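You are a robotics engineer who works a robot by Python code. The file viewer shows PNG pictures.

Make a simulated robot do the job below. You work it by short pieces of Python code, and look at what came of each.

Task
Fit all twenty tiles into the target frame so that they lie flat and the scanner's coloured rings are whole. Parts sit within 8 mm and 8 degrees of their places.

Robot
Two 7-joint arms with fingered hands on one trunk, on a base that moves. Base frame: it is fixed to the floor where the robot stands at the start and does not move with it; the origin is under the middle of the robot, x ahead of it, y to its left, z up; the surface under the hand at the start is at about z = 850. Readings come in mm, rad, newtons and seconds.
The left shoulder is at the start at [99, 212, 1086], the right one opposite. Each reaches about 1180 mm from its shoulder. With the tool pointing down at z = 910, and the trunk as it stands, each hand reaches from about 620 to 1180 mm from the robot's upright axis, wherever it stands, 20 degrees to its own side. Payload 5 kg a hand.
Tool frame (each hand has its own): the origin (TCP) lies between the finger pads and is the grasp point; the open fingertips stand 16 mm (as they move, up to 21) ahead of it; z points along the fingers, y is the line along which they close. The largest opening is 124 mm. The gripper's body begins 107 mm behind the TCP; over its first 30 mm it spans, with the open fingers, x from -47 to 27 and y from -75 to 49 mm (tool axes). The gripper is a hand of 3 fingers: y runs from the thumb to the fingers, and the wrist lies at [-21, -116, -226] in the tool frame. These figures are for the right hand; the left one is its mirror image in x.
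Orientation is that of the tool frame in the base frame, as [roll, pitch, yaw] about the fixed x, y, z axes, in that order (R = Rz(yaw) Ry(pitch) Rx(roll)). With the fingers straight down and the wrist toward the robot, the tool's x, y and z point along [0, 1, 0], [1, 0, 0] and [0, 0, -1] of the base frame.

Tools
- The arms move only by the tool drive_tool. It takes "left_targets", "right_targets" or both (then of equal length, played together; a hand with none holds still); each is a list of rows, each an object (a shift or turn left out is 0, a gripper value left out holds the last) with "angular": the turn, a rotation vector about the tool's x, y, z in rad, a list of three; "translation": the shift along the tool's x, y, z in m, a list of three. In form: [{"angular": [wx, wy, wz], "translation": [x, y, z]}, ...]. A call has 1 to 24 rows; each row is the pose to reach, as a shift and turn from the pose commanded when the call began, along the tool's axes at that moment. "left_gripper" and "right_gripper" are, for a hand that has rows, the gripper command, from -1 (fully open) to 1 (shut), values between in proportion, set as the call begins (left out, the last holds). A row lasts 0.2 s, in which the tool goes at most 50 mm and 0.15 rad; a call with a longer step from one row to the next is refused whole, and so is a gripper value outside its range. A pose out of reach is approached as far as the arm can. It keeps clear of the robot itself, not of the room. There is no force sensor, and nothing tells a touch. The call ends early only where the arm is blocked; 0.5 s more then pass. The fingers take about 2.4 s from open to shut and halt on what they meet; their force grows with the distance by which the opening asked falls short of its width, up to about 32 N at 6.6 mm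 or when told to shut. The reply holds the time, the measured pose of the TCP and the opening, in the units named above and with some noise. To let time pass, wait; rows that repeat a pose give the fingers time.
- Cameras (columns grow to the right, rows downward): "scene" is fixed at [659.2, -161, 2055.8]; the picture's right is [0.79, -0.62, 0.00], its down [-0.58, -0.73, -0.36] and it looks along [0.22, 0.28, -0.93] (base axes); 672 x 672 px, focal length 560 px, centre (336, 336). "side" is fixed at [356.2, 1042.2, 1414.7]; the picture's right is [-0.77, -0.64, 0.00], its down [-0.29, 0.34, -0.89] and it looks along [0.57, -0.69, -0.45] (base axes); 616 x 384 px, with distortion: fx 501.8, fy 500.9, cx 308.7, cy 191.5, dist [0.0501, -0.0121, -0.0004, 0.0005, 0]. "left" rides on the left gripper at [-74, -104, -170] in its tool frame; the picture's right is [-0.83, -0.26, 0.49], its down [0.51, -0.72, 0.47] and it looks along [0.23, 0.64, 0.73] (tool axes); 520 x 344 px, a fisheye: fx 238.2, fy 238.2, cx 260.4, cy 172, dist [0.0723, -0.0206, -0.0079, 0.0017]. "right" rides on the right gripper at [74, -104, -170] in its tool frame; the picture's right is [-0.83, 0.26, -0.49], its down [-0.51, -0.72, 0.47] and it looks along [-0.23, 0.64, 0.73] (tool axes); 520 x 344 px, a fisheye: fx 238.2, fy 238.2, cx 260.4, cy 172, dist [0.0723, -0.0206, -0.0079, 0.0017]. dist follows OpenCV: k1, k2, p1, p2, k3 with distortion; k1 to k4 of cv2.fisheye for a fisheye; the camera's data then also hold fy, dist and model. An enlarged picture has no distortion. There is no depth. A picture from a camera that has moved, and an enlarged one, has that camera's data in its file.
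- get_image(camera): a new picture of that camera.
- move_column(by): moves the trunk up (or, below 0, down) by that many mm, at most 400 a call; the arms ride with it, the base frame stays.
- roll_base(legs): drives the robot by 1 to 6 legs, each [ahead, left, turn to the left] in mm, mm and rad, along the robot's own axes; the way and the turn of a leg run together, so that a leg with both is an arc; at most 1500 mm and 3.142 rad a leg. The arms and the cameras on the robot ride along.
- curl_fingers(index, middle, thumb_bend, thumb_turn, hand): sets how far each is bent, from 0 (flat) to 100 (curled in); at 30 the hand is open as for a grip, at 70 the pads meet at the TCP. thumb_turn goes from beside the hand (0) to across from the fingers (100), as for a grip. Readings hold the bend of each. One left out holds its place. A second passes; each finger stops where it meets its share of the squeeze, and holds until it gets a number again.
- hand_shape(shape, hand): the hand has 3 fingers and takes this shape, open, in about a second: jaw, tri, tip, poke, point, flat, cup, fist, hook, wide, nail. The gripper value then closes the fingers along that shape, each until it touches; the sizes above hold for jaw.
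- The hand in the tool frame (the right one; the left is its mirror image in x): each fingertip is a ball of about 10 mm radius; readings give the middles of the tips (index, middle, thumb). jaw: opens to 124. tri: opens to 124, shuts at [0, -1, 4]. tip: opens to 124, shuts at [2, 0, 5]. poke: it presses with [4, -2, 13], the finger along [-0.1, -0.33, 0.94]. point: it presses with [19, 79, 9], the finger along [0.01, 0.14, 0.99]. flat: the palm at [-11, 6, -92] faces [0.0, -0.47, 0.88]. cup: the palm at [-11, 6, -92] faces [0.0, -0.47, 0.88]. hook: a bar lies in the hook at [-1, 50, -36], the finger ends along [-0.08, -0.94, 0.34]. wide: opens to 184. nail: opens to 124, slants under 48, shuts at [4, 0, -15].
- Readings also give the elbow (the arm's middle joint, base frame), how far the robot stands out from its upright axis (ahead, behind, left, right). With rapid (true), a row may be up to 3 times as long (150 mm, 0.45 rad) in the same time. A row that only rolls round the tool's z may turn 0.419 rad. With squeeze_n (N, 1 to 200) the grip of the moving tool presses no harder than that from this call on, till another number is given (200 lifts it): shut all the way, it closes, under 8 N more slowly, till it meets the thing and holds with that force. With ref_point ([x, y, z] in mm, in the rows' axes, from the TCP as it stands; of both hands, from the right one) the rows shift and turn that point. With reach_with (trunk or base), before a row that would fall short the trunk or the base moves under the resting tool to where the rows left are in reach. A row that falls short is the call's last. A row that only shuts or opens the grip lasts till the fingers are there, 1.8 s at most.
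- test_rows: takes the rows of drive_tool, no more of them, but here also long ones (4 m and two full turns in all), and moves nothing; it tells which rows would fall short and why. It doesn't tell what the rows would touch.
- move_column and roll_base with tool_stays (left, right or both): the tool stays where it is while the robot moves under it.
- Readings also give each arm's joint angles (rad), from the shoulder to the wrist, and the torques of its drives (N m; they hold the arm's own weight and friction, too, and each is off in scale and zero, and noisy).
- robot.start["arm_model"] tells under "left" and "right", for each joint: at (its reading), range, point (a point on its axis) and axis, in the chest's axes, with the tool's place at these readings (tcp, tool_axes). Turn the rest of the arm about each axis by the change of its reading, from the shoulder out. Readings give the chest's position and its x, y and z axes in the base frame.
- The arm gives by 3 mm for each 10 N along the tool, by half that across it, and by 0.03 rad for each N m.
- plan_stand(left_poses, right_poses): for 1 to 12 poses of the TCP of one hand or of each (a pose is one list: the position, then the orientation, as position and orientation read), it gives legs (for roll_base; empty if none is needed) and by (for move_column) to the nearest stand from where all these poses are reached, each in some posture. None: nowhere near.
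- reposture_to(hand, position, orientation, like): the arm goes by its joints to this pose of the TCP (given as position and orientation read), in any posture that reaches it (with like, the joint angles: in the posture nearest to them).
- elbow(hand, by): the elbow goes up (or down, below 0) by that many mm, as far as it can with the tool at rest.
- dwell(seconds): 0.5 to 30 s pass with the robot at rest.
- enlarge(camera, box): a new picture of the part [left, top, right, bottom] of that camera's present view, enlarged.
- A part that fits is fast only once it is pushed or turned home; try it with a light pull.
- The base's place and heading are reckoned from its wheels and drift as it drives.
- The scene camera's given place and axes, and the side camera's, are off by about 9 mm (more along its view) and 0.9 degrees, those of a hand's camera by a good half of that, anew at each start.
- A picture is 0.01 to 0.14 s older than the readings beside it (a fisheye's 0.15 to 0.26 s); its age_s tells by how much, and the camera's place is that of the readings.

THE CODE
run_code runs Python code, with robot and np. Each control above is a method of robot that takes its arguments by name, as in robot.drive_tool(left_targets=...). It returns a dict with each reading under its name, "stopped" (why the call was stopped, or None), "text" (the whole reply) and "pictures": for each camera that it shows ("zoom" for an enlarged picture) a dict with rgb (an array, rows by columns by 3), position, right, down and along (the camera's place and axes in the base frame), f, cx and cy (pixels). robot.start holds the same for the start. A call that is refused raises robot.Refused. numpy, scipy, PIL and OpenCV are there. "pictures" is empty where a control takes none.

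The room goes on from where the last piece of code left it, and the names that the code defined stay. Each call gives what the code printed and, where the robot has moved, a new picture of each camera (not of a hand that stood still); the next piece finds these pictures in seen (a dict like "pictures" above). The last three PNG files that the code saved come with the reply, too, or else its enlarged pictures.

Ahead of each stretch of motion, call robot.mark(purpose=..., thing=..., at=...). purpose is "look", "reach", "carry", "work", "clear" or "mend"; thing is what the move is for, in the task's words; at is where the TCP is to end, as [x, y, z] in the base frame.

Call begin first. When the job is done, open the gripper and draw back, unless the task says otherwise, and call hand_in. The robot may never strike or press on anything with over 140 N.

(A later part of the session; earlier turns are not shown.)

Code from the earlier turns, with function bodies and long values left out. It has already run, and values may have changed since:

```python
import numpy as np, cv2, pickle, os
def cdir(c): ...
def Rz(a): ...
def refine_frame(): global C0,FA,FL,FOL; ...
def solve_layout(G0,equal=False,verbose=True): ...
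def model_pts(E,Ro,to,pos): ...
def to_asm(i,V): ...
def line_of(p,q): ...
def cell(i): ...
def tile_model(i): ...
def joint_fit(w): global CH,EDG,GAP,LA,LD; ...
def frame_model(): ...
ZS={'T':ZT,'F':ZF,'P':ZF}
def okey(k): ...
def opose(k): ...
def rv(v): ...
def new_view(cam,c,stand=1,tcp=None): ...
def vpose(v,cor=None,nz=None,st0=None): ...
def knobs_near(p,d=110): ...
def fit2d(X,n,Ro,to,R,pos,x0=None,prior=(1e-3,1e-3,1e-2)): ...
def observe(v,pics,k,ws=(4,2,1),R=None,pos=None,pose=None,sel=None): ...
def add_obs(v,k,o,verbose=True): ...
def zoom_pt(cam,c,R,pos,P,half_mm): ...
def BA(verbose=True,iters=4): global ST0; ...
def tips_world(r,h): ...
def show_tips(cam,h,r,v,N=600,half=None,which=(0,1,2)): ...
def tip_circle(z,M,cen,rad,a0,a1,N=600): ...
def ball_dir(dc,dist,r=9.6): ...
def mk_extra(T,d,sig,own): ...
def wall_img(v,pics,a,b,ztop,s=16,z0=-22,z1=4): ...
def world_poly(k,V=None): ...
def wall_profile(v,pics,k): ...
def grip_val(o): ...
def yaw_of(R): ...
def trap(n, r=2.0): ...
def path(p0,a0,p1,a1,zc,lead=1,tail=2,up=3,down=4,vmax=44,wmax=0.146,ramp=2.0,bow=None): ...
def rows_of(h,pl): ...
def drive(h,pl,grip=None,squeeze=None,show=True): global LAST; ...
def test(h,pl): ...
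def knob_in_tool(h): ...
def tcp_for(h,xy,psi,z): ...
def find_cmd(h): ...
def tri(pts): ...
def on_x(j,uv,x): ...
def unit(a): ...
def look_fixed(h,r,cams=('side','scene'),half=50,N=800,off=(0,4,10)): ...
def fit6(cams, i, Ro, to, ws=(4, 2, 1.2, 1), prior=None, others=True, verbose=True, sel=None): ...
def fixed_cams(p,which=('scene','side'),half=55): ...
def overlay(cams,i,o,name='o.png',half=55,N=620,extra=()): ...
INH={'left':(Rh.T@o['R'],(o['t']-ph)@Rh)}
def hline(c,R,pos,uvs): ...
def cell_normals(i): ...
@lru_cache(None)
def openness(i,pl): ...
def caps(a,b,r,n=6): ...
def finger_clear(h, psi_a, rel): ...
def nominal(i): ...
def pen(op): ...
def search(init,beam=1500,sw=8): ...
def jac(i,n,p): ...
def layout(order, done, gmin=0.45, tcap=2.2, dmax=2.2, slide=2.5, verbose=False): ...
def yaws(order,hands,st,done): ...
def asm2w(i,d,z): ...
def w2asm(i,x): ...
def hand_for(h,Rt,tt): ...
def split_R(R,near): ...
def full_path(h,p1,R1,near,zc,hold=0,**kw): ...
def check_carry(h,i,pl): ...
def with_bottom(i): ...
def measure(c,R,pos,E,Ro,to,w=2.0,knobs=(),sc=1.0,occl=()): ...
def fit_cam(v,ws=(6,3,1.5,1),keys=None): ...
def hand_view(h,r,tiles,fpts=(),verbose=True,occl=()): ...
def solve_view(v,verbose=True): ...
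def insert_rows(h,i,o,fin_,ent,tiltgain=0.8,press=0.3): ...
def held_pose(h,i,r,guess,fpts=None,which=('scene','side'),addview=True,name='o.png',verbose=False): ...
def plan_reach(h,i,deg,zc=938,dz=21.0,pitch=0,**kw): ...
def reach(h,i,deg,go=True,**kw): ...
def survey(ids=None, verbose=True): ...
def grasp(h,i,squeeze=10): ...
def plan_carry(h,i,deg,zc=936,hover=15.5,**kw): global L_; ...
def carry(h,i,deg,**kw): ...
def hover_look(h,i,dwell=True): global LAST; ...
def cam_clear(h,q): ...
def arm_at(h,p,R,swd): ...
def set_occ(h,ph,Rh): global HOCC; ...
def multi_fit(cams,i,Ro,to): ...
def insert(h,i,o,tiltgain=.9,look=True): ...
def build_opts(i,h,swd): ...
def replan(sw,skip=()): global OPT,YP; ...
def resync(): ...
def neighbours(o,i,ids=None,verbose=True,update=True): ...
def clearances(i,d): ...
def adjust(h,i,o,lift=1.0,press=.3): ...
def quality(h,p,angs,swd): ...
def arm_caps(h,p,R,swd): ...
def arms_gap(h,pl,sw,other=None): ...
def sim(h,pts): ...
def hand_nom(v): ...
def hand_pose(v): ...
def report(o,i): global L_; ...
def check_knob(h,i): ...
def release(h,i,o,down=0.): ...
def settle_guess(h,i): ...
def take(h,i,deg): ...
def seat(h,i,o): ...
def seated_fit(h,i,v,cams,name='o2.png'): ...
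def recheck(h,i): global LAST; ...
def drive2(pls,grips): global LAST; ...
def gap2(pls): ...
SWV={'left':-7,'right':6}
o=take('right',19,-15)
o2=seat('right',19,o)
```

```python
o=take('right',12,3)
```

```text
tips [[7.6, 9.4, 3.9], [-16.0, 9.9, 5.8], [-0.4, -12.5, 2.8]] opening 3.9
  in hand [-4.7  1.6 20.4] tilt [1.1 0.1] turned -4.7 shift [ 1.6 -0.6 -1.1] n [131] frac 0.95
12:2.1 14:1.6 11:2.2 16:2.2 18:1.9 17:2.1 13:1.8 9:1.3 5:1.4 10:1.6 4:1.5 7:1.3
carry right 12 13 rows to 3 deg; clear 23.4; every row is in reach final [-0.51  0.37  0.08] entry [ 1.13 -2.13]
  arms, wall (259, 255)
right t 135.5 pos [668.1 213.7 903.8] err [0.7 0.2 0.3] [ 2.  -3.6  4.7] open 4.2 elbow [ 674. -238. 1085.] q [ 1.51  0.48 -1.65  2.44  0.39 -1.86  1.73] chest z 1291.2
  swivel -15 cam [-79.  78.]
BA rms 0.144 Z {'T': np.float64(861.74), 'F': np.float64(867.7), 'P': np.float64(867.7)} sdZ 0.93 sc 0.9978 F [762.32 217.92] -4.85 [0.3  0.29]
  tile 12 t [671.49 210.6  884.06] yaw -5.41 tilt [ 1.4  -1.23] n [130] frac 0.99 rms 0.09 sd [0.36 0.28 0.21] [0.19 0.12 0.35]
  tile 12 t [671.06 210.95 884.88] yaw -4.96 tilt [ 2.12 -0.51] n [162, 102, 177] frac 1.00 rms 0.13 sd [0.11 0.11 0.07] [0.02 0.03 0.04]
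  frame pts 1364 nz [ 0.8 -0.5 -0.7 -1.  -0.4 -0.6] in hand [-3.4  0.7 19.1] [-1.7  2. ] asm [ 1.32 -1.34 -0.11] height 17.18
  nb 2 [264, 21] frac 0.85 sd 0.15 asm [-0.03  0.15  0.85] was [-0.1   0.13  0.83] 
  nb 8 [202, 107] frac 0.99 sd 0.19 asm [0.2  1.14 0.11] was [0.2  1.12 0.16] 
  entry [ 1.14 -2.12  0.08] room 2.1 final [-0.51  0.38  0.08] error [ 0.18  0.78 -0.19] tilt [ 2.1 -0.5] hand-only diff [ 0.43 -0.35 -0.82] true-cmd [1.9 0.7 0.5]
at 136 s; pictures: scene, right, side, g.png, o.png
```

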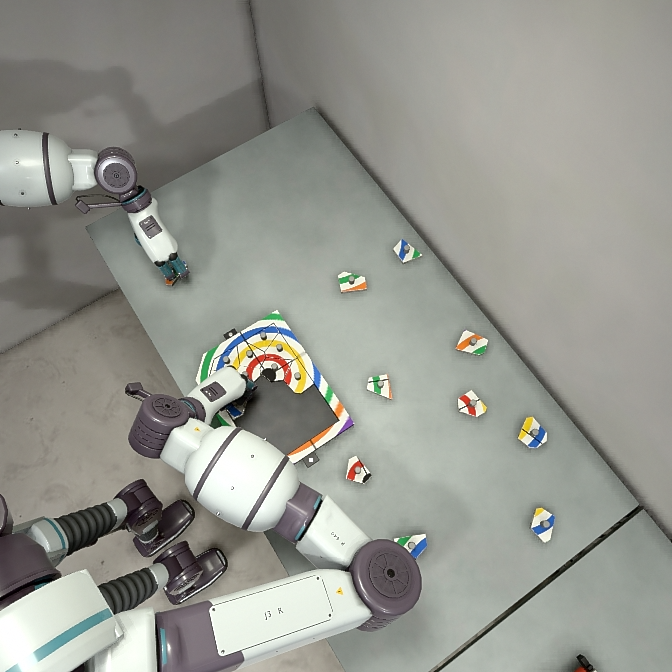

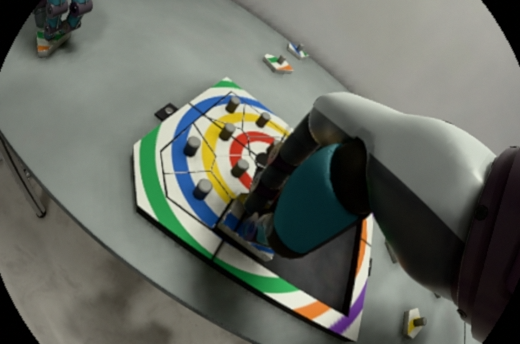

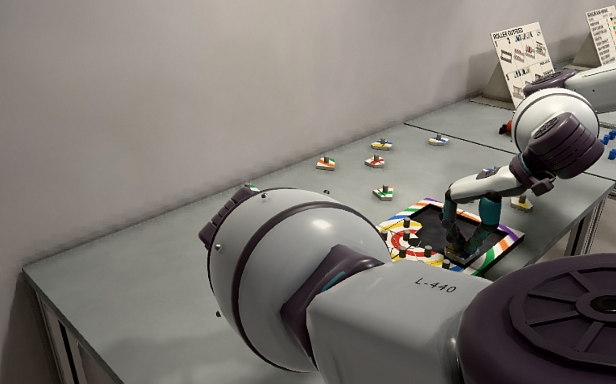

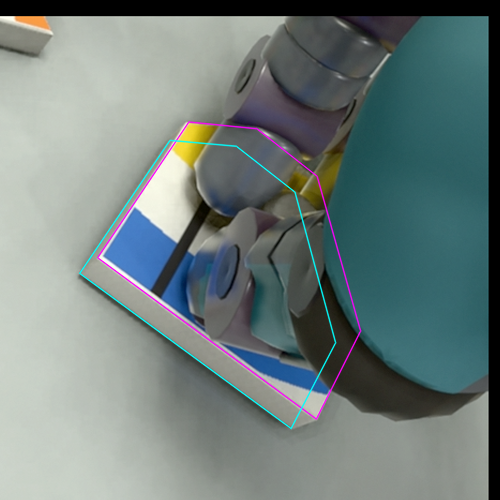

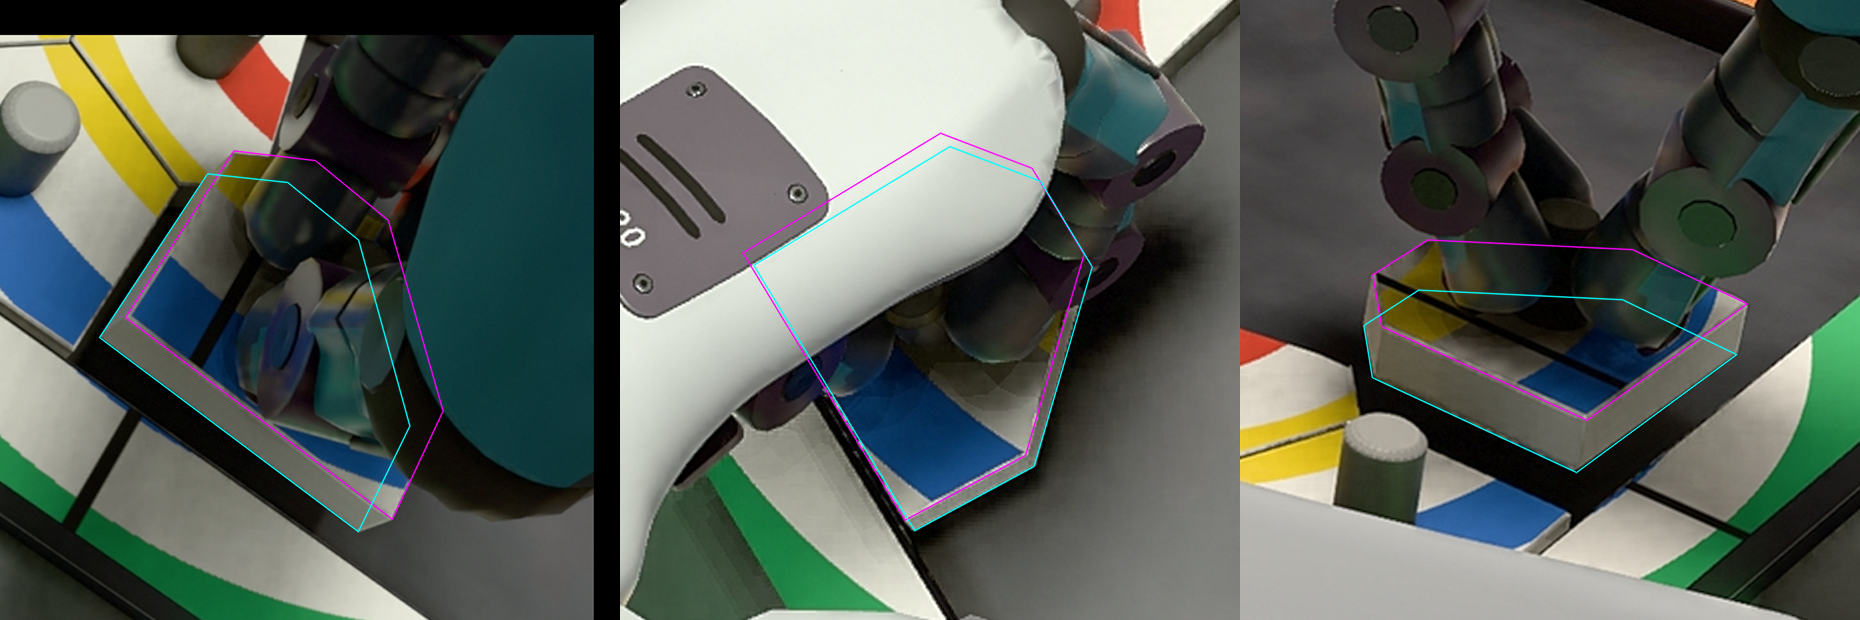

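```python
o2=seat('right',12,o)
```

```text
right t 137.6 pos [665.6 215.5 886.9] err [-0.3 -0.5  1.8] [1.4 1.3 1.3] open 3.0 elbow [ 672. -230. 1075.] q [ 1.49  0.46 -1.66  2.41  0.38 -1.87  1.72] chest z 1291.3
  seated 12 asm [-0.57  0.51  0.19] height 0.01 (by grip 0.01) tilt [0.7 0.5] n [85, 96] frac 0.99 rms 0.09 slip [ 0.  0. -0.]
  nb 2 [235, 21] frac 0.88 sd 0.16 asm [-0.05  0.14  0.84] was [-0.03  0.15  0.85] 
  nb 8 [175, 115] frac 1.00 sd 0.20 asm [0.19 1.15 0.12] was [0.2  1.14 0.11] 
  off target [-0.05  0.14  0.12] gaps {8: [2.0, 1.9], 2: [0.4, 0.8], 'w': [0.3, 0.5]}
at 138 s; pictures: scene, right, side, o2.png
```

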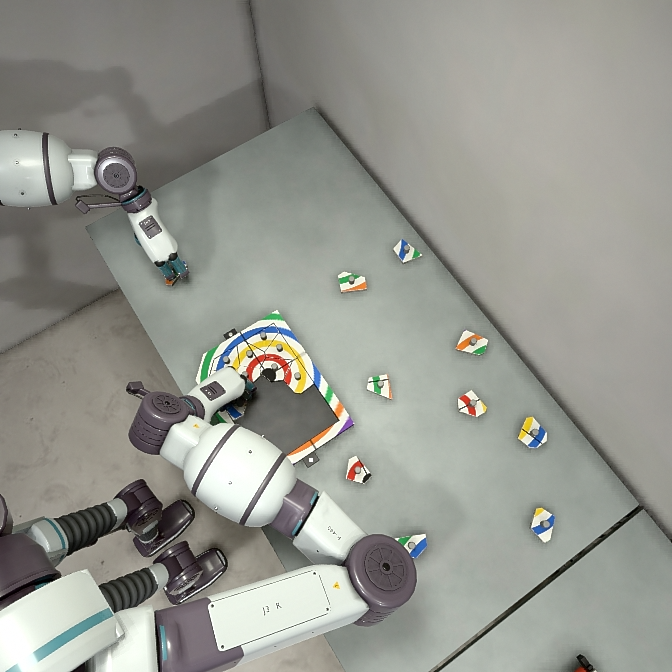

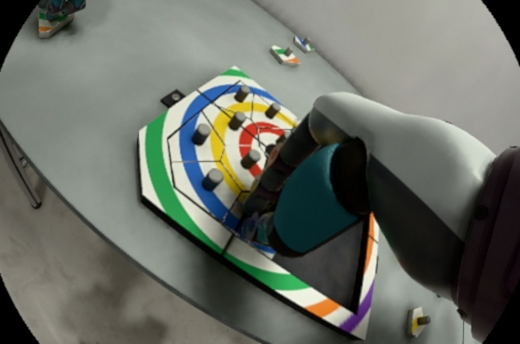

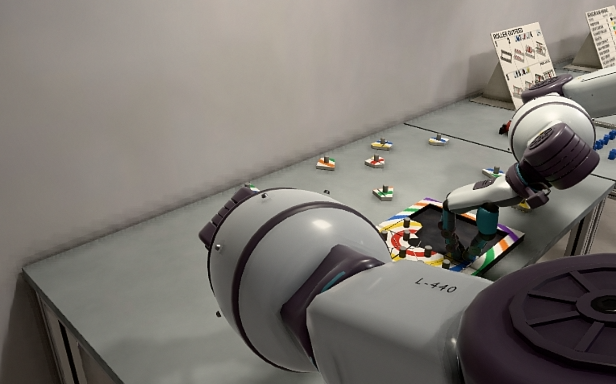

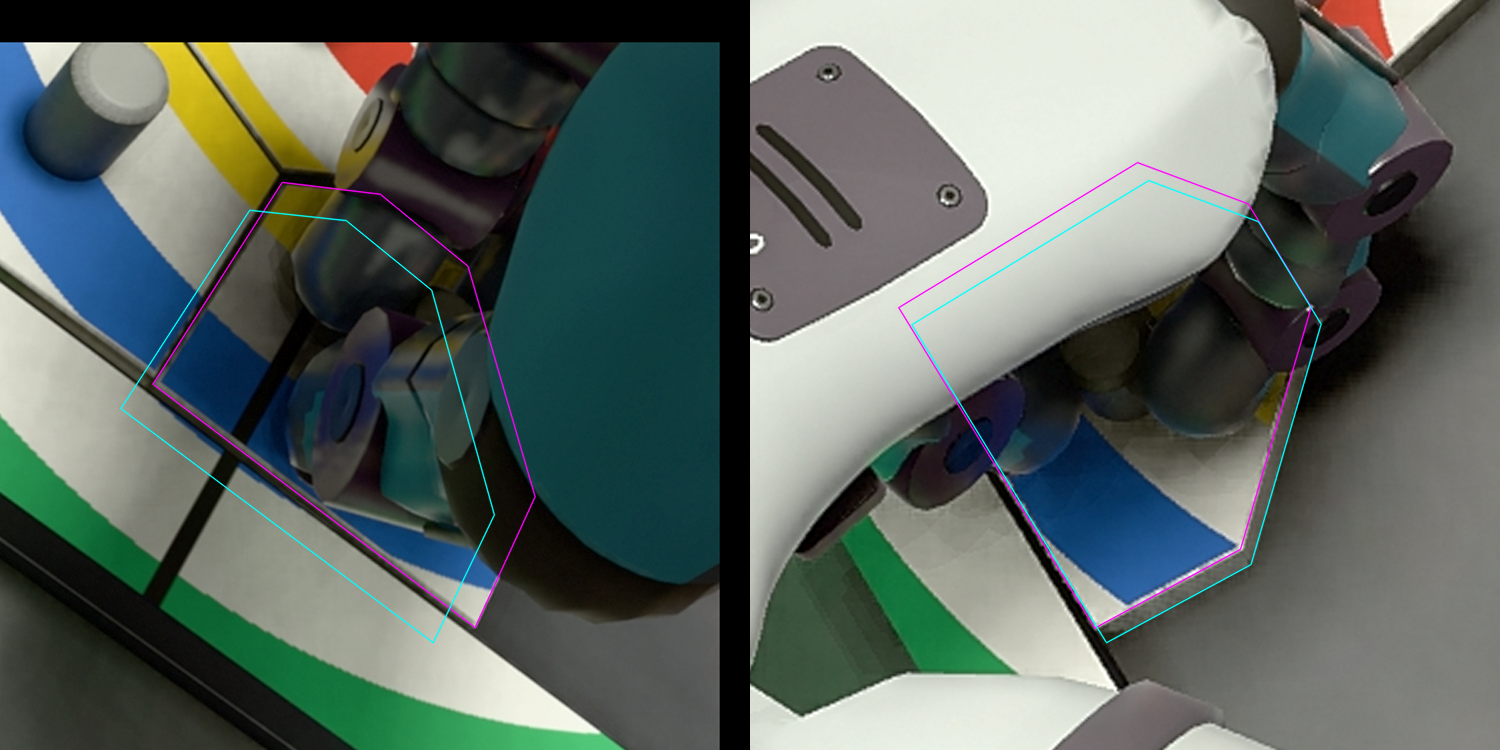

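```python
replan({'left':-9,'right':SWV['right']},skip=[12])
```

```text
14 right -20 > 79 fingers 4.7 [  0.34   0.67 110.   110.  ]
11 right 90 > 11 fingers 9.0 [  0.62   0.38  70.59 110.  ]
16 right 160 > -6 fingers 7.9 [  0.16   0.12  54.26 110.  ]
18 right -10 > 109 fingers 9.0 [  0.52   0.57 110.   110.  ]
17 right 90 > 69 fingers 6.2 [  0.3    0.39  65.26 110.  ]
13 right 60 > 46 fingers 9.0 [  0.41   0.46  85.81 110.  ]
9 right -30 > 124 fingers 9.0 [  0.66   0.66 110.    79.96]
5 left -90 > -59 fingers 9.0 [  0.7    0.46  75.68 110.  ]
10 left -10 > -78 fingers 8.0 [  0.68   0.79 110.   110.  ]
4 left 20 > 4 fingers 9.0 [  0.67   0.34 110.   110.  ]
7 left -40 > -17 fingers 9.0 [  1.11   0.55 110.   110.  ]
(sw, skip=())
at 138 s; pictures: none, as the robot has not moved
```

```python
release('right',12,o2)
r=reach('right',14,-20); k=check_knob('right',14); survey()
```

```text
reach right 14 14 rows; every row is in reach
right t 142.5 pos [786.9 -62.2 881.1] err [ 1.  -0.6 -0.8] [-3.9  1.   3.3] open 18.6 elbow [ 511. -451. 1165.] q [ 1.46  1.07 -1.48  2.34  0.5  -1.53  1.66] chest z 1293.9
  knob in tool [-4.3  2.1 22.6] n [65] frac 0.96 swivel -3 cam [-99.  50.]
  placed 1 278 0.10 moved [ 0.  0. -0.] asm [-0.87  0.42  0.83]
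  placed 0 244 0.06 moved [0. 0. 0.] asm [0.79 0.22 0.31]
  placed 3 286 0.10 moved [-0.01  0.    0.01] asm [-0.05  0.84 -0.02]
  placed 15 271 0.08 moved [ 0.   -0.01  0.  ] asm [0.84 0.04 0.03]
  placed 2 277 0.08 moved [-0.05  0.   -0.  ] asm [-0.1   0.14  0.83]
  placed 8 227 0.07 moved [ 0.01 -0.04  0.06] asm [0.2  1.11 0.18]
  placed 6 252 0.06 moved [-0.  0.  0.] asm [ 0.14 -0.03  0.14]
  placed 19 289 0.07 moved [-0.  0. -0.] asm [ 0.82 -0.17 -0.06]
  placed 12 267 0.10 moved [-0.09 -0.66 -0.26] asm [-0.6  -0.15 -0.06]
at 143 s; pictures: scene, right, side, k.png
```

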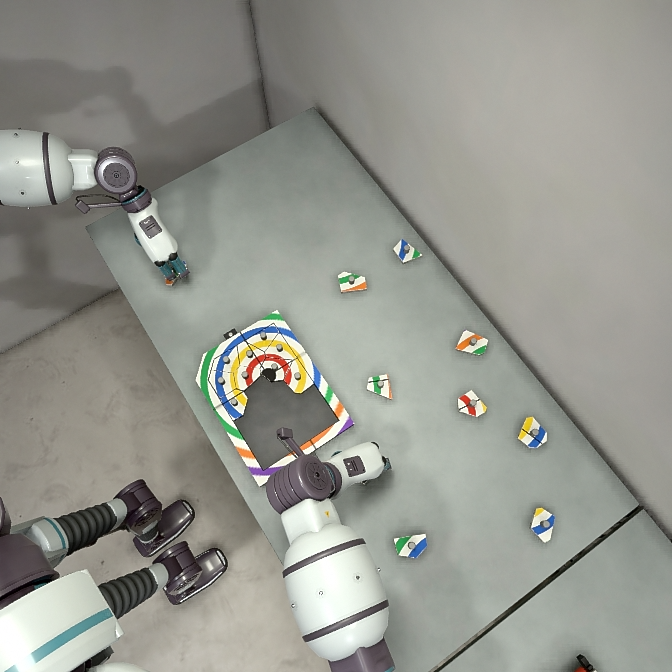

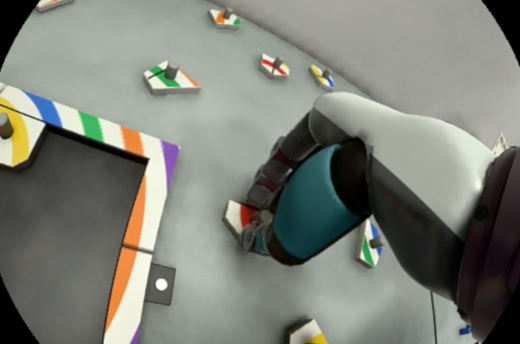

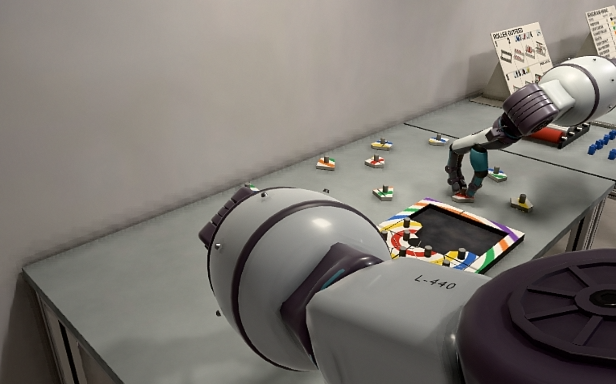

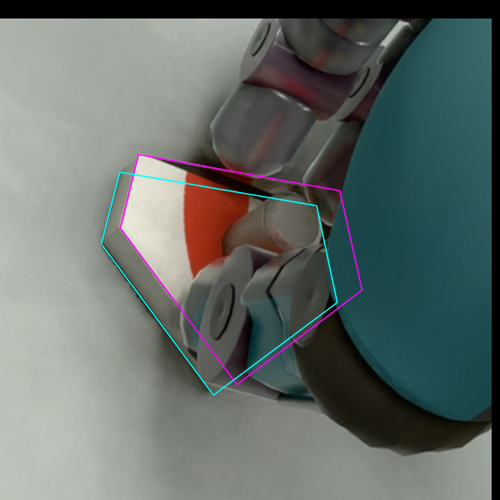

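```python
o=take('right',14,79)
```

```text
tips [[9.3, 7.3, 4.5], [-15.8, 11.0, 5.2], [0.6, -12.4, 2.7]] opening 2.2
  in hand [-4.5  1.2 19.7] tilt [ 0.8 -1.6] turned -0.4 shift [ 1.  -0.1  1.3] n [49] frac 1.00
14:1.6 11:2.2 16:2.1 18:2.0 17:2.2 13:1.9 9:1.2 5:1.4 10:1.6 4:1.5 7:1.3
carry right 14 16 rows to 80 deg; clear 18.1; every row is in reach final [-0.    0.16 -0.  ] entry [ 0.03 -1.67]
  arms, wall (245, 399)
right t 148.1 pos [722.5 202.7 903.2] err [-0.4 -0.3  0.3] [-1.5 -1.  -2.1] open 0.9 elbow [ 637. -353. 1180.] q [ 1.7   0.77 -1.66  2.19  1.19 -0.78  0.09] chest z 1292.3
  swivel -2 cam [-26. 108.]
BA rms 0.143 Z {'T': np.float64(861.75), 'F': np.float64(867.71), 'P': np.float64(867.71)} sdZ 0.92 sc 0.9977 F [762.29 217.96] -4.86 [0.29 0.28]
  tile 14 t [726.58 203.26 888.67] yaw -3.26 tilt [ 2.32 -2.89] n [60] frac 1.00 rms 0.05 sd [1.86 2.14 1.6 ] [1.12 0.87 2.37]
  tile 14 t [726.82 203.46 888.14] yaw -3.19 tilt [ 2.3  -2.77] n [60, 1, 3] frac 0.98 rms 0.07 sd [1.44 1.42 1.13] [0.19 0.13 0.2 ]
  frame pts 764 nz [-0.3  0.6  0.1  0.3 -0.6 -0.4] in hand [-2.9 -1.6 15.2] [ 2.6 -0.5] asm [-1.28 -3.47  1.66] height 20.43
  nb 6 [0, 195] frac 0.99 sd 0.16 asm [ 0.14 -0.03  0.19] was [ 0.14 -0.03  0.14] 
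  nb 8 [103, 47] frac 0.96 sd 0.31 asm [0.21 1.22 0.31] was [0.2  1.11 0.18] 
  nb 12 [241, 235] frac 0.96 sd 0.11 asm [-0.57 -0.07 -0.05] was [-0.6  -0.15 -0.06] 
  entry [ 0.05 -1.76 -0.  ] room 1.6 final [-0.    0.16 -0.  ] error [-1.33 -1.71  1.66] tilt [ 2.3 -2.8] hand-only diff [-0.24 -0.2   0.54] true-cmd [1.4 2.  0.5]
at 149 s; pictures: scene, right, side, g.png, o.png
```

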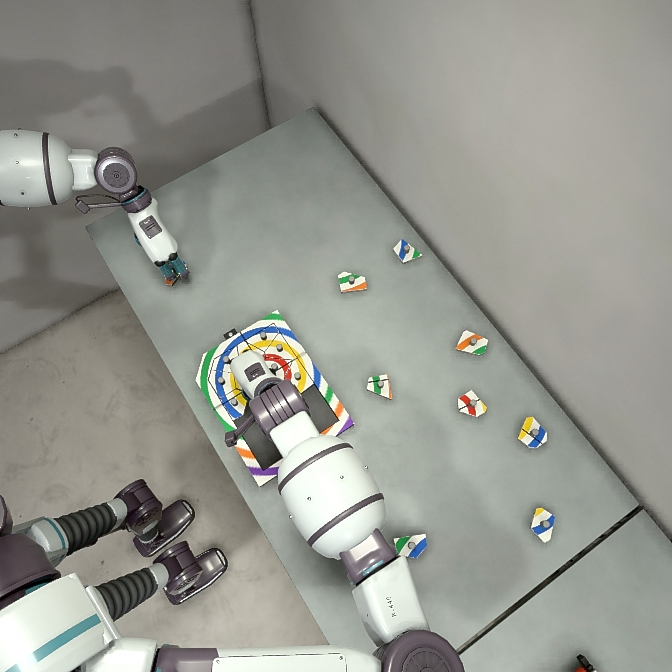

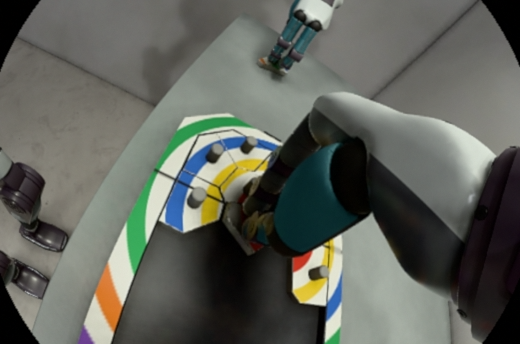

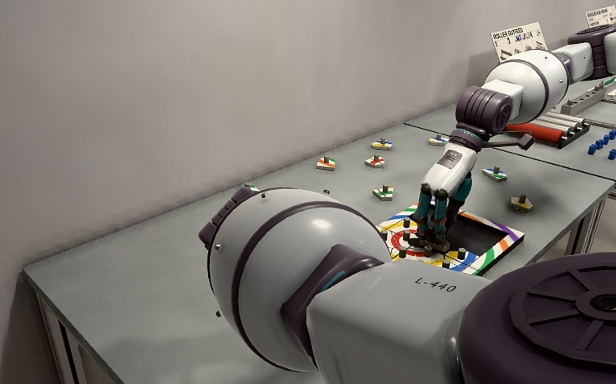

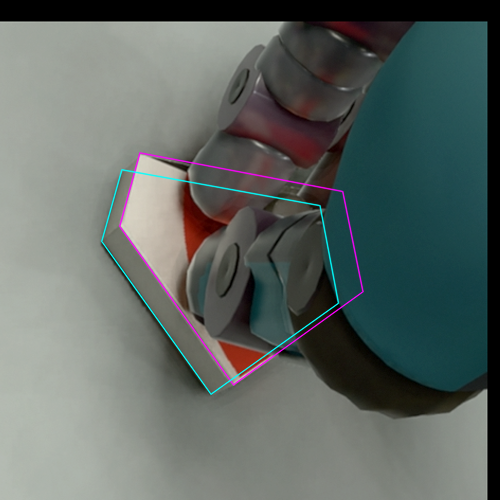

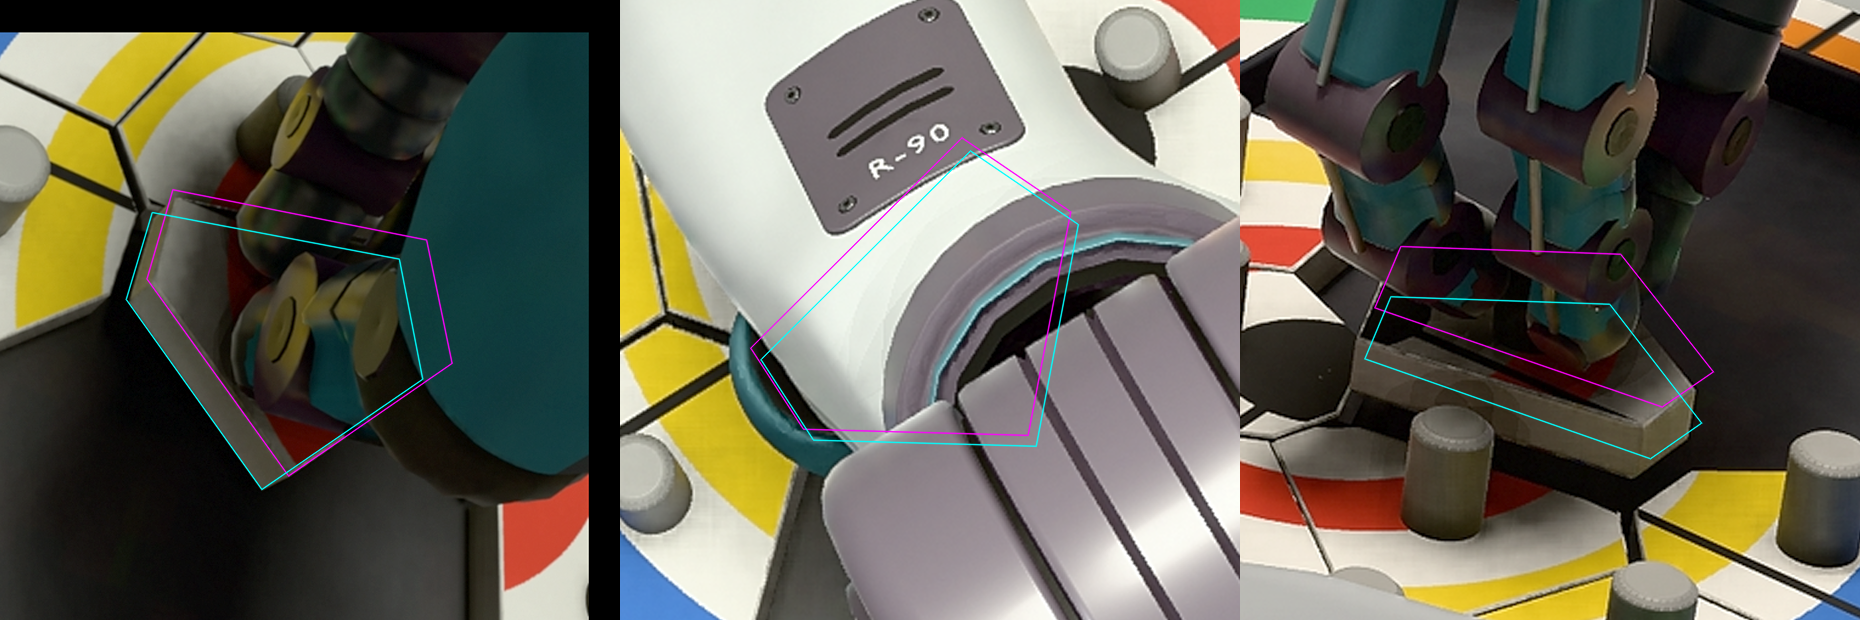

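```python
print(len(o['cams']), [type(c[0]) for c in o['cams']])
ph,Rh=hand_pose(o['view']); print(ph, INH['right'][1], (o['t']-ph)@Rh)
t0=ph+Rh@np.array([-4.3,0.9,20.0]); print(t0)
set_occ('right',ph,Rh)
res=[]
for ws in [(6,3,1.5,1),(4,2,1.2,1)]:
  for cams in [[o['cams'][0],o['cams'][2]],[o['cams'][2]]]:
    oo=fit6(cams,14,Rz(np.radians(-4.5)),t0,ws=ws,prior=(Rz(np.radians(-4.5)),t0,np.r_[.05,.05,.05,1.5,1.5,1.5]))
    res.append(oo)
set_occ(None,0,0)
overlay(o['cams'],14,res[0],'o.png',N=620)
```

```text
3 [<class 'dict'>, <class 'dict'>, <class 'dict'>]
[724.24695303 204.98357209 903.40244749] [-2.89048839 -1.62365709 15.199856  ] [-2.89048839 -1.62365709 15.199856  ]
[728.69248032 205.86800662 883.43359518]
  tile 14 t [729.15 205.33 882.95] yaw -2.31 tilt [1.7  0.17] n [76, 39] frac 0.97 rms 0.15 sd [0.6  0.23 0.37] [0.05 0.08 0.08]
  tile 14 t [729.24 205.46 883.36] yaw -2.03 tilt [-0.15 -0.8 ] n [39] frac 0.97 rms 0.08 sd [0.82 0.58 0.95] [0.52 1.17 0.75]
  tile 14 t [729.15 205.27 883.02] yaw -2.67 tilt [1.1  0.05] n [72, 40] frac 0.96 rms 0.14 sd [0.59 0.23 0.37] [0.05 0.08 0.08]
  tile 14 t [729.25 205.49 883.35] yaw -1.81 tilt [ 0.03 -0.8 ] n [39] frac 1.00 rms 0.07 sd [0.81 0.58 0.94] [0.51 1.17 0.75]
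at 149 s; pictures: o.png
```

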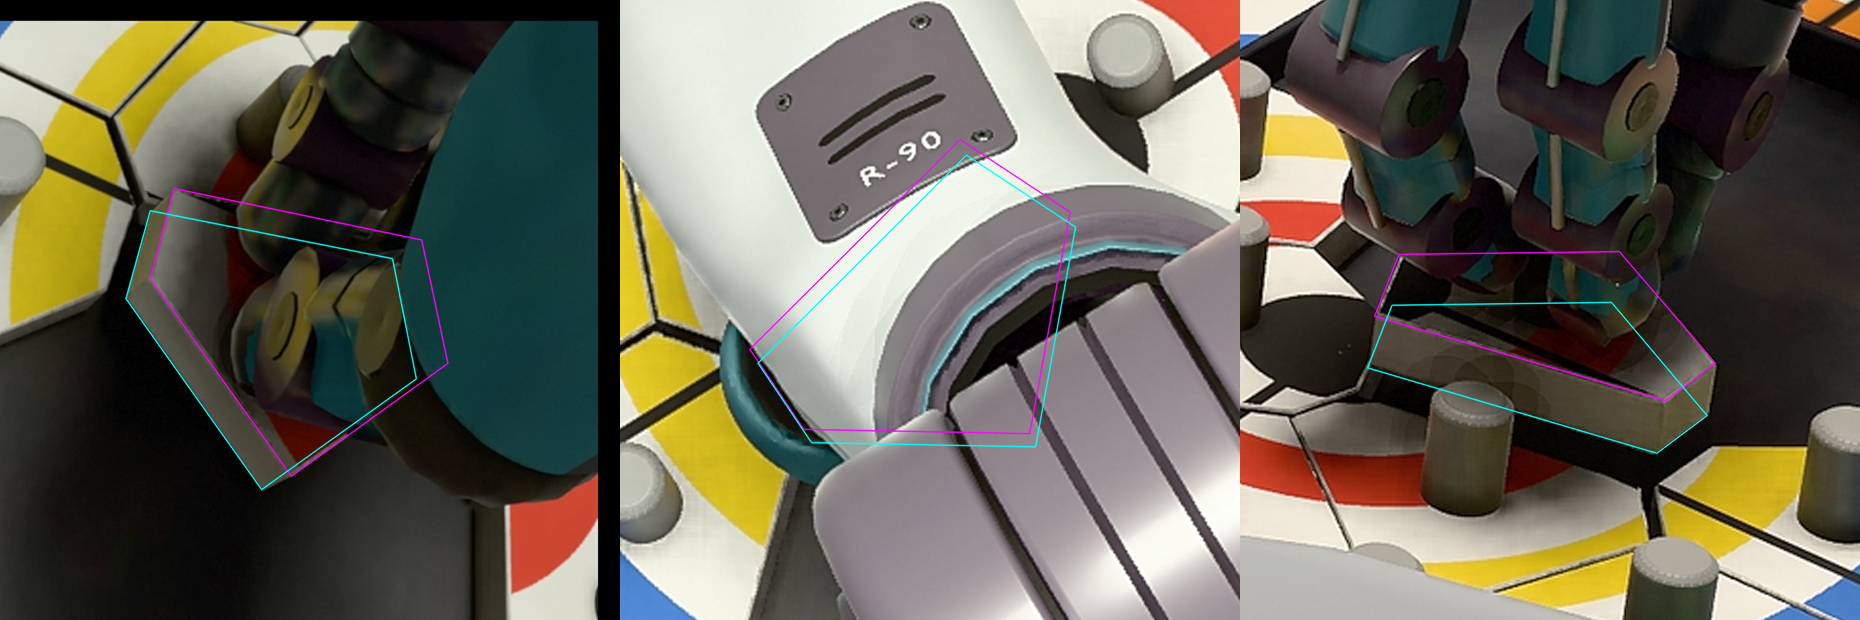

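```python
print(np.abs(INH['right'][0]-Rh.T@o['R']).max(), len(INH['right']))
set_occ('right',ph,Rh)
oo=res[2]
oo=fit6([o['cams'][0],o['cams'][2]],14,oo['R'],oo['t'],ws=(1.5,1,.8),prior=(Rz(np.radians(-2.5)),t0,np.r_[.05,.05,.05,1.5,1.5,1.5]))
set_occ(None,0,0)
from PIL import Image
overlay([o['cams'][0],o['cams'][2]],14,oo,'o.png',N=950)
im=np.array(Image.open('o.png').convert('RGB')).astype(float); Image.fromarray((255*(im/255)**.55).astype(np.uint8)).save('o.png')
on=dict(o); on.update({k:oo[k] for k in ('R','t','sd','n','frac','rms','yaw','tilt','pts')})
report(on,14); print((on['t']-ph)@Rh)
```

```text
0.0 2
  tile 14 t [729.15 205.35 882.93] yaw -2.15 tilt [1.93 0.23] n [79, 40] frac 0.98 rms 0.15 sd [0.58 0.23 0.36] [0.05 0.08 0.08]
  nb 6 [0, 196] frac 0.99 sd 0.16 asm [ 0.14 -0.03  0.18] was [ 0.14 -0.03  0.19] 
  nb 8 [103, 45] frac 0.98 sd 0.31 asm [0.22 1.25 0.29] was [0.21 1.22 0.31] 
  nb 12 [242, 234] frac 0.97 sd 0.11 asm [-0.57 -0.07 -0.05] was [-0.57 -0.07 -0.05] 
  entry [ 0.05 -1.76 -0.  ] room 1.6 final [-0.    0.16 -0.  ] error [0.83 0.36 2.71] tilt [1.9 0.2] hand-only diff [-2.57 -2.09  5.74] true-cmd [1.4 2.  0.5]
[-4.84911202  0.45335385 20.48189108]
at 149 s; pictures: o.png
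```

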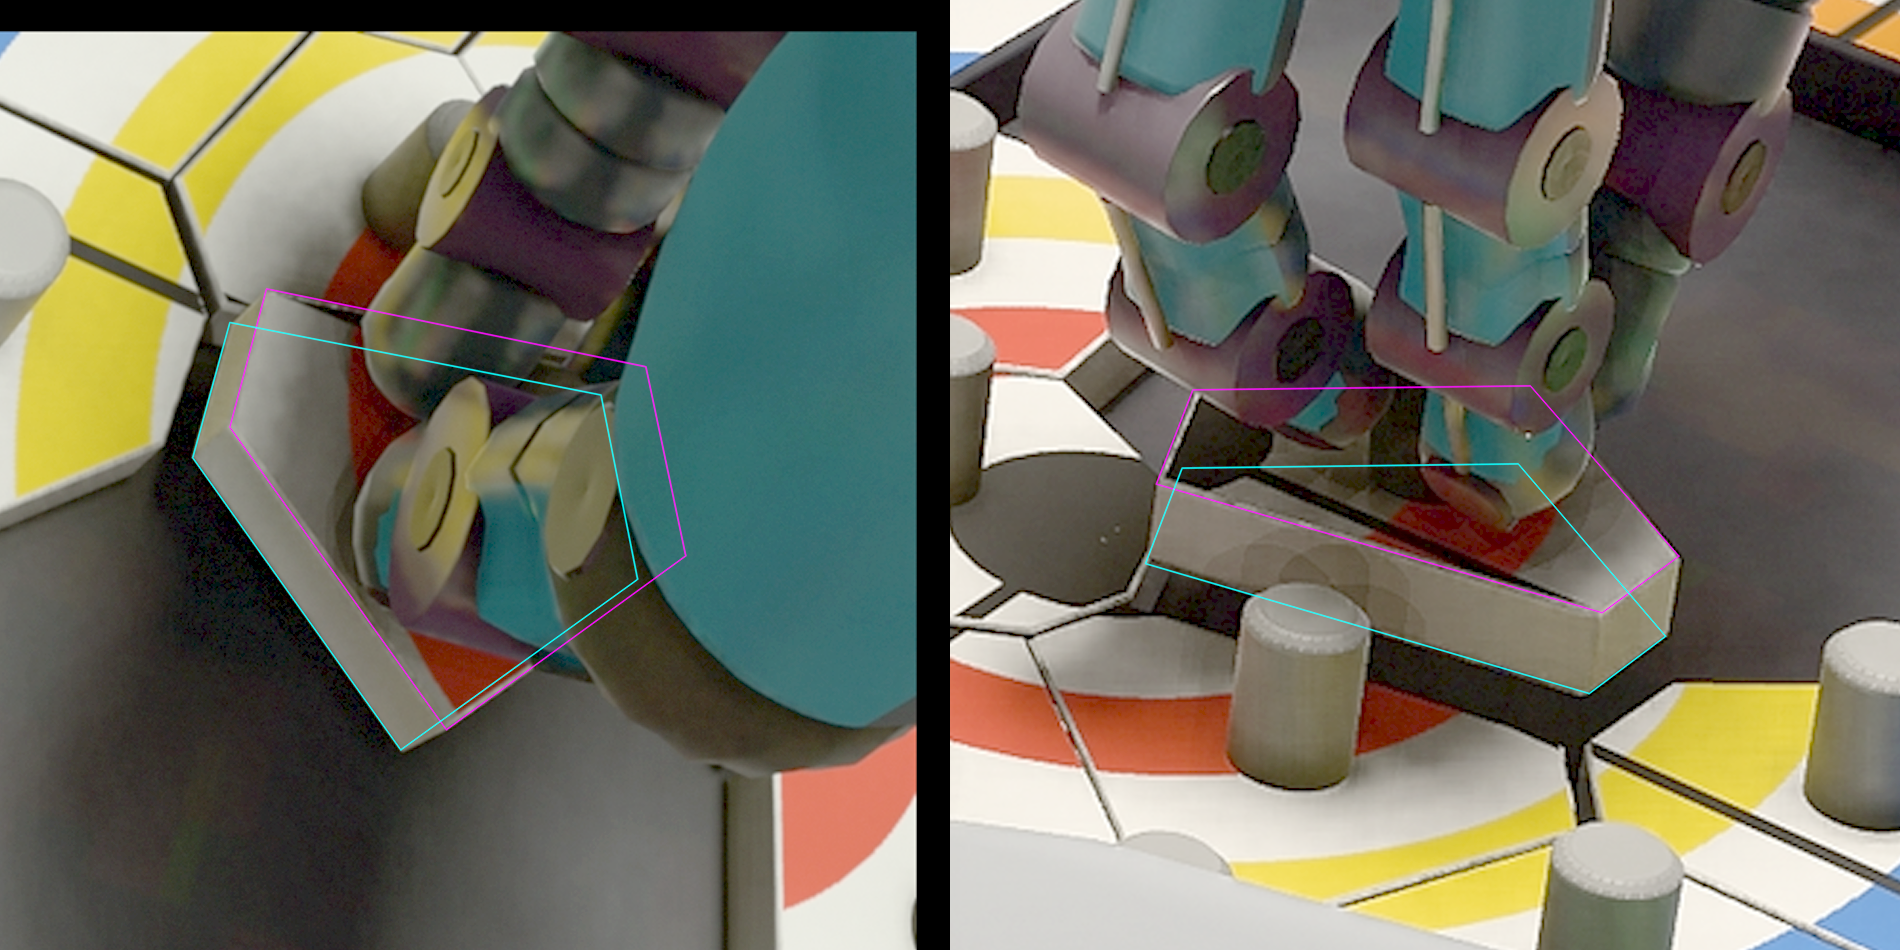

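```python
on.update({k:res[0][k] for k in ('R','t','sd','n','frac','rms','yaw','tilt','pts')})
INH['right']=(Rh.T@on['R'],(on['t']-ph)@Rh)
o=on
o2=seat('right',14,o)
```

```text
right t 150.1 pos [722.4 205.6 886.5] err [ 0.4  0.1 -0.1] [ 2.1 -2.4  6.5] open 0.2 elbow [ 639. -350. 1170.] q [ 1.68  0.75 -1.67  2.19  1.11 -0.8   0.18] chest z 1290.4
  seated 14 asm [-2.02 -0.12  1.79] height 2.73 (by grip 0.13) tilt [ 1.5 -0.2] n [55, 10] frac 1.00 rms 0.13 slip [-1.7 -0.2  2.6]
  nb 6 [0, 206] frac 1.00 sd 0.15 asm [ 0.13 -0.03  0.17] was [ 0.14 -0.03  0.18] 
  nb 8 [106, 27] frac 0.98 sd 0.32 asm [0.22 1.23 0.22] was [0.22 1.25 0.29] 
  nb 12 [237, 216] frac 0.97 sd 0.11 asm [-0.55 -0.08 -0.07] was [-0.57 -0.07 -0.05] 
  off target [-2.02 -0.28  1.79] gaps {8: [2.6, 1.2], 6: [3.4, 2.7], 12: [-0.3, -0.9]}
at 151 s; pictures: scene, right, side, o2.png
```

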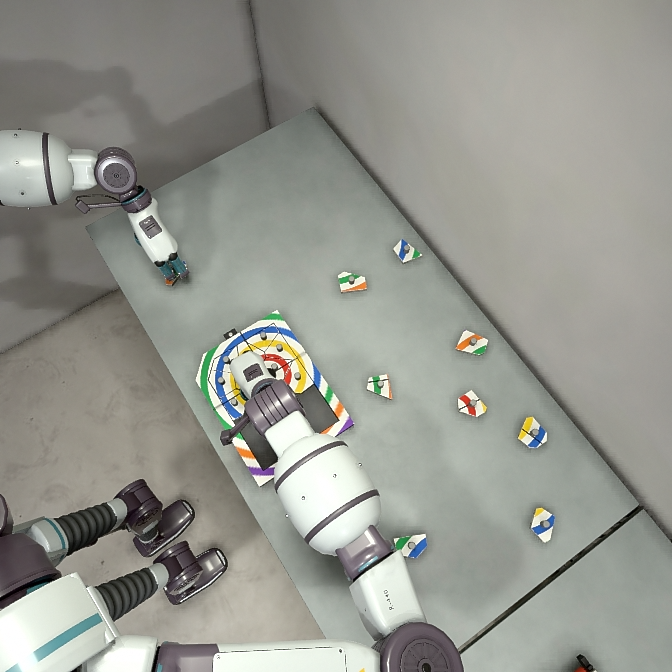

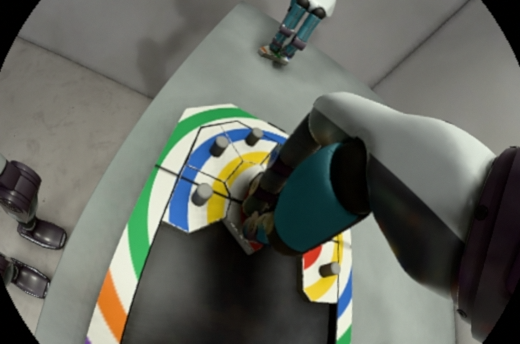

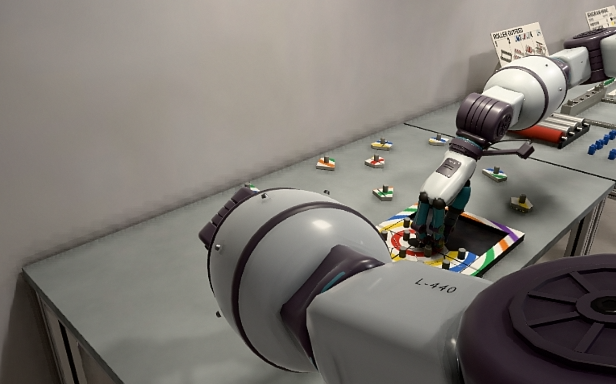

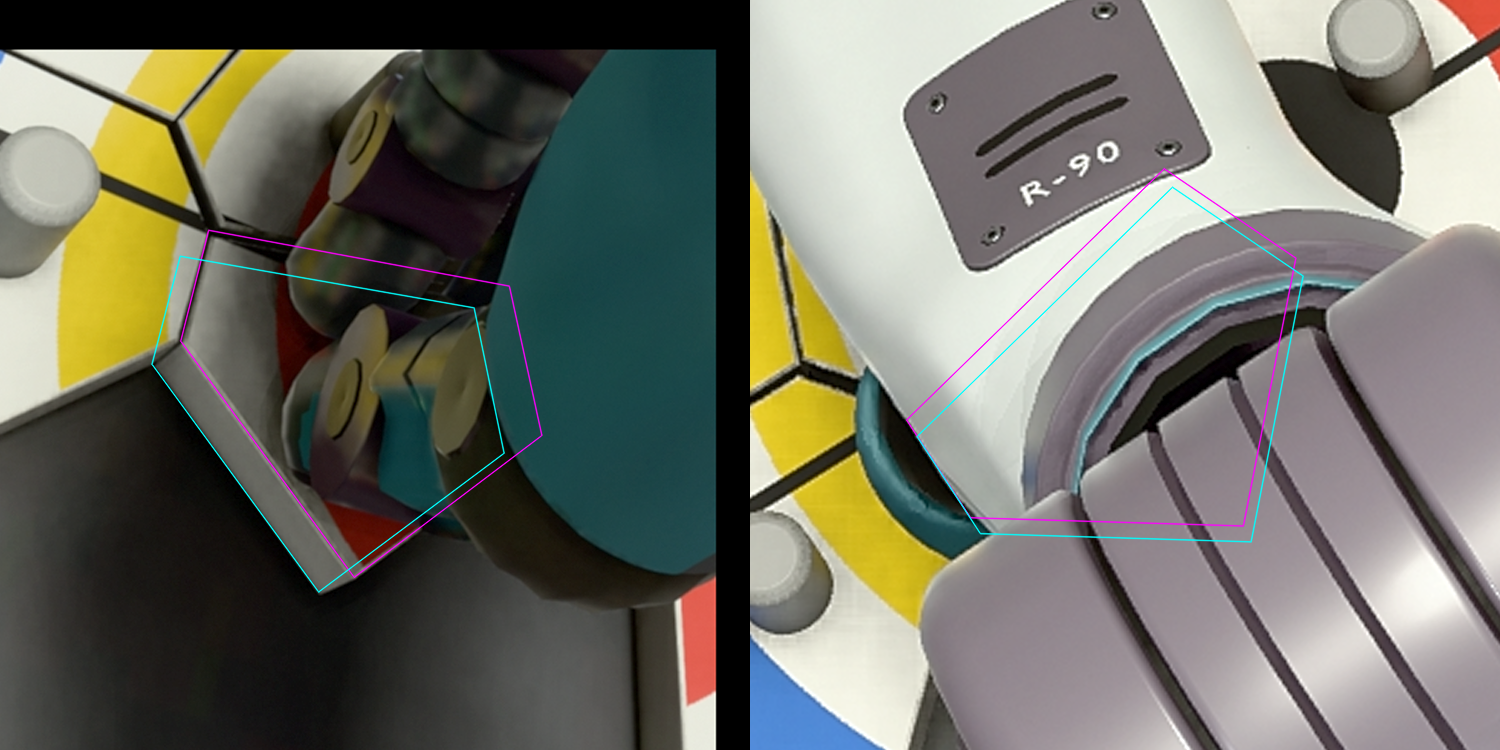

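```python
def refit_side(h,i,o,N=950,ws=(4,2,1.2,1),seated=True):
    ph,Rh=hand_pose(o['view']); t0=ph+Rh@INH[h][1]; R0=Rh@INH[h][0]
    cams=[o['cams'][0]]+fixed_cams(t0,('side',))
    set_occ(h,ph,Rh)
    oo=fit6(cams,i,R0,t0,ws=ws,prior=(R0,t0,np.r_[.03,.03,.05,1.5,1.5,1.0]))
    set_occ(None,0,0)
    overlay(cams,i,oo,'o.png',N=N)
    im=np.array(Image.open('o.png').convert('RGB')).astype(float); Image.fromarray((255*(im/255)**.55).astype(np.uint8)).save('o.png')
    on=dict(o); on.update({k:oo[k] for k in ('R','t','sd','n','frac','rms','yaw','tilt','pts')})
    d=w2asm(i,np.r_[on['t'][:2],on['yaw']]); print('  asm',(d*[1,1,57.3]).round(2),'height %.2f'%(on['t'][2]-ZS['P']),'in hand',((on['t']-ph)@Rh).round(1),'gaps',clearances(i,d))
    return on
print(o2.keys(), INH['right'][1])
```

```text
dict_keys(['R', 't', 'sd', 'n', 'frac', 'rms', 'yaw', 'tilt', 'pts', 'view', 'cams']) [-4.85491593  0.43376066 20.45882562]
at 151 s; pictures: none, as the robot has not moved
```

```python
o3=refit_side('right',14,o2)
```

```text
tile 14 t [727.69 207.51 868.  ] yaw -3.49 tilt [0.68 0.2 ] n [75, 21] frac 0.97 rms 0.13 sd [0.58 0.31 0.34] [0.05 0.07 0.11]
  asm [-0.76  0.63  1.37] height 0.29 in hand [-4.4  0.7 20.3] gaps {8: [1.9, 0.9], 6: [1.9, 1.3], 12: [0.9, 0.4]}
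at 151 s; pictures: o.png
```

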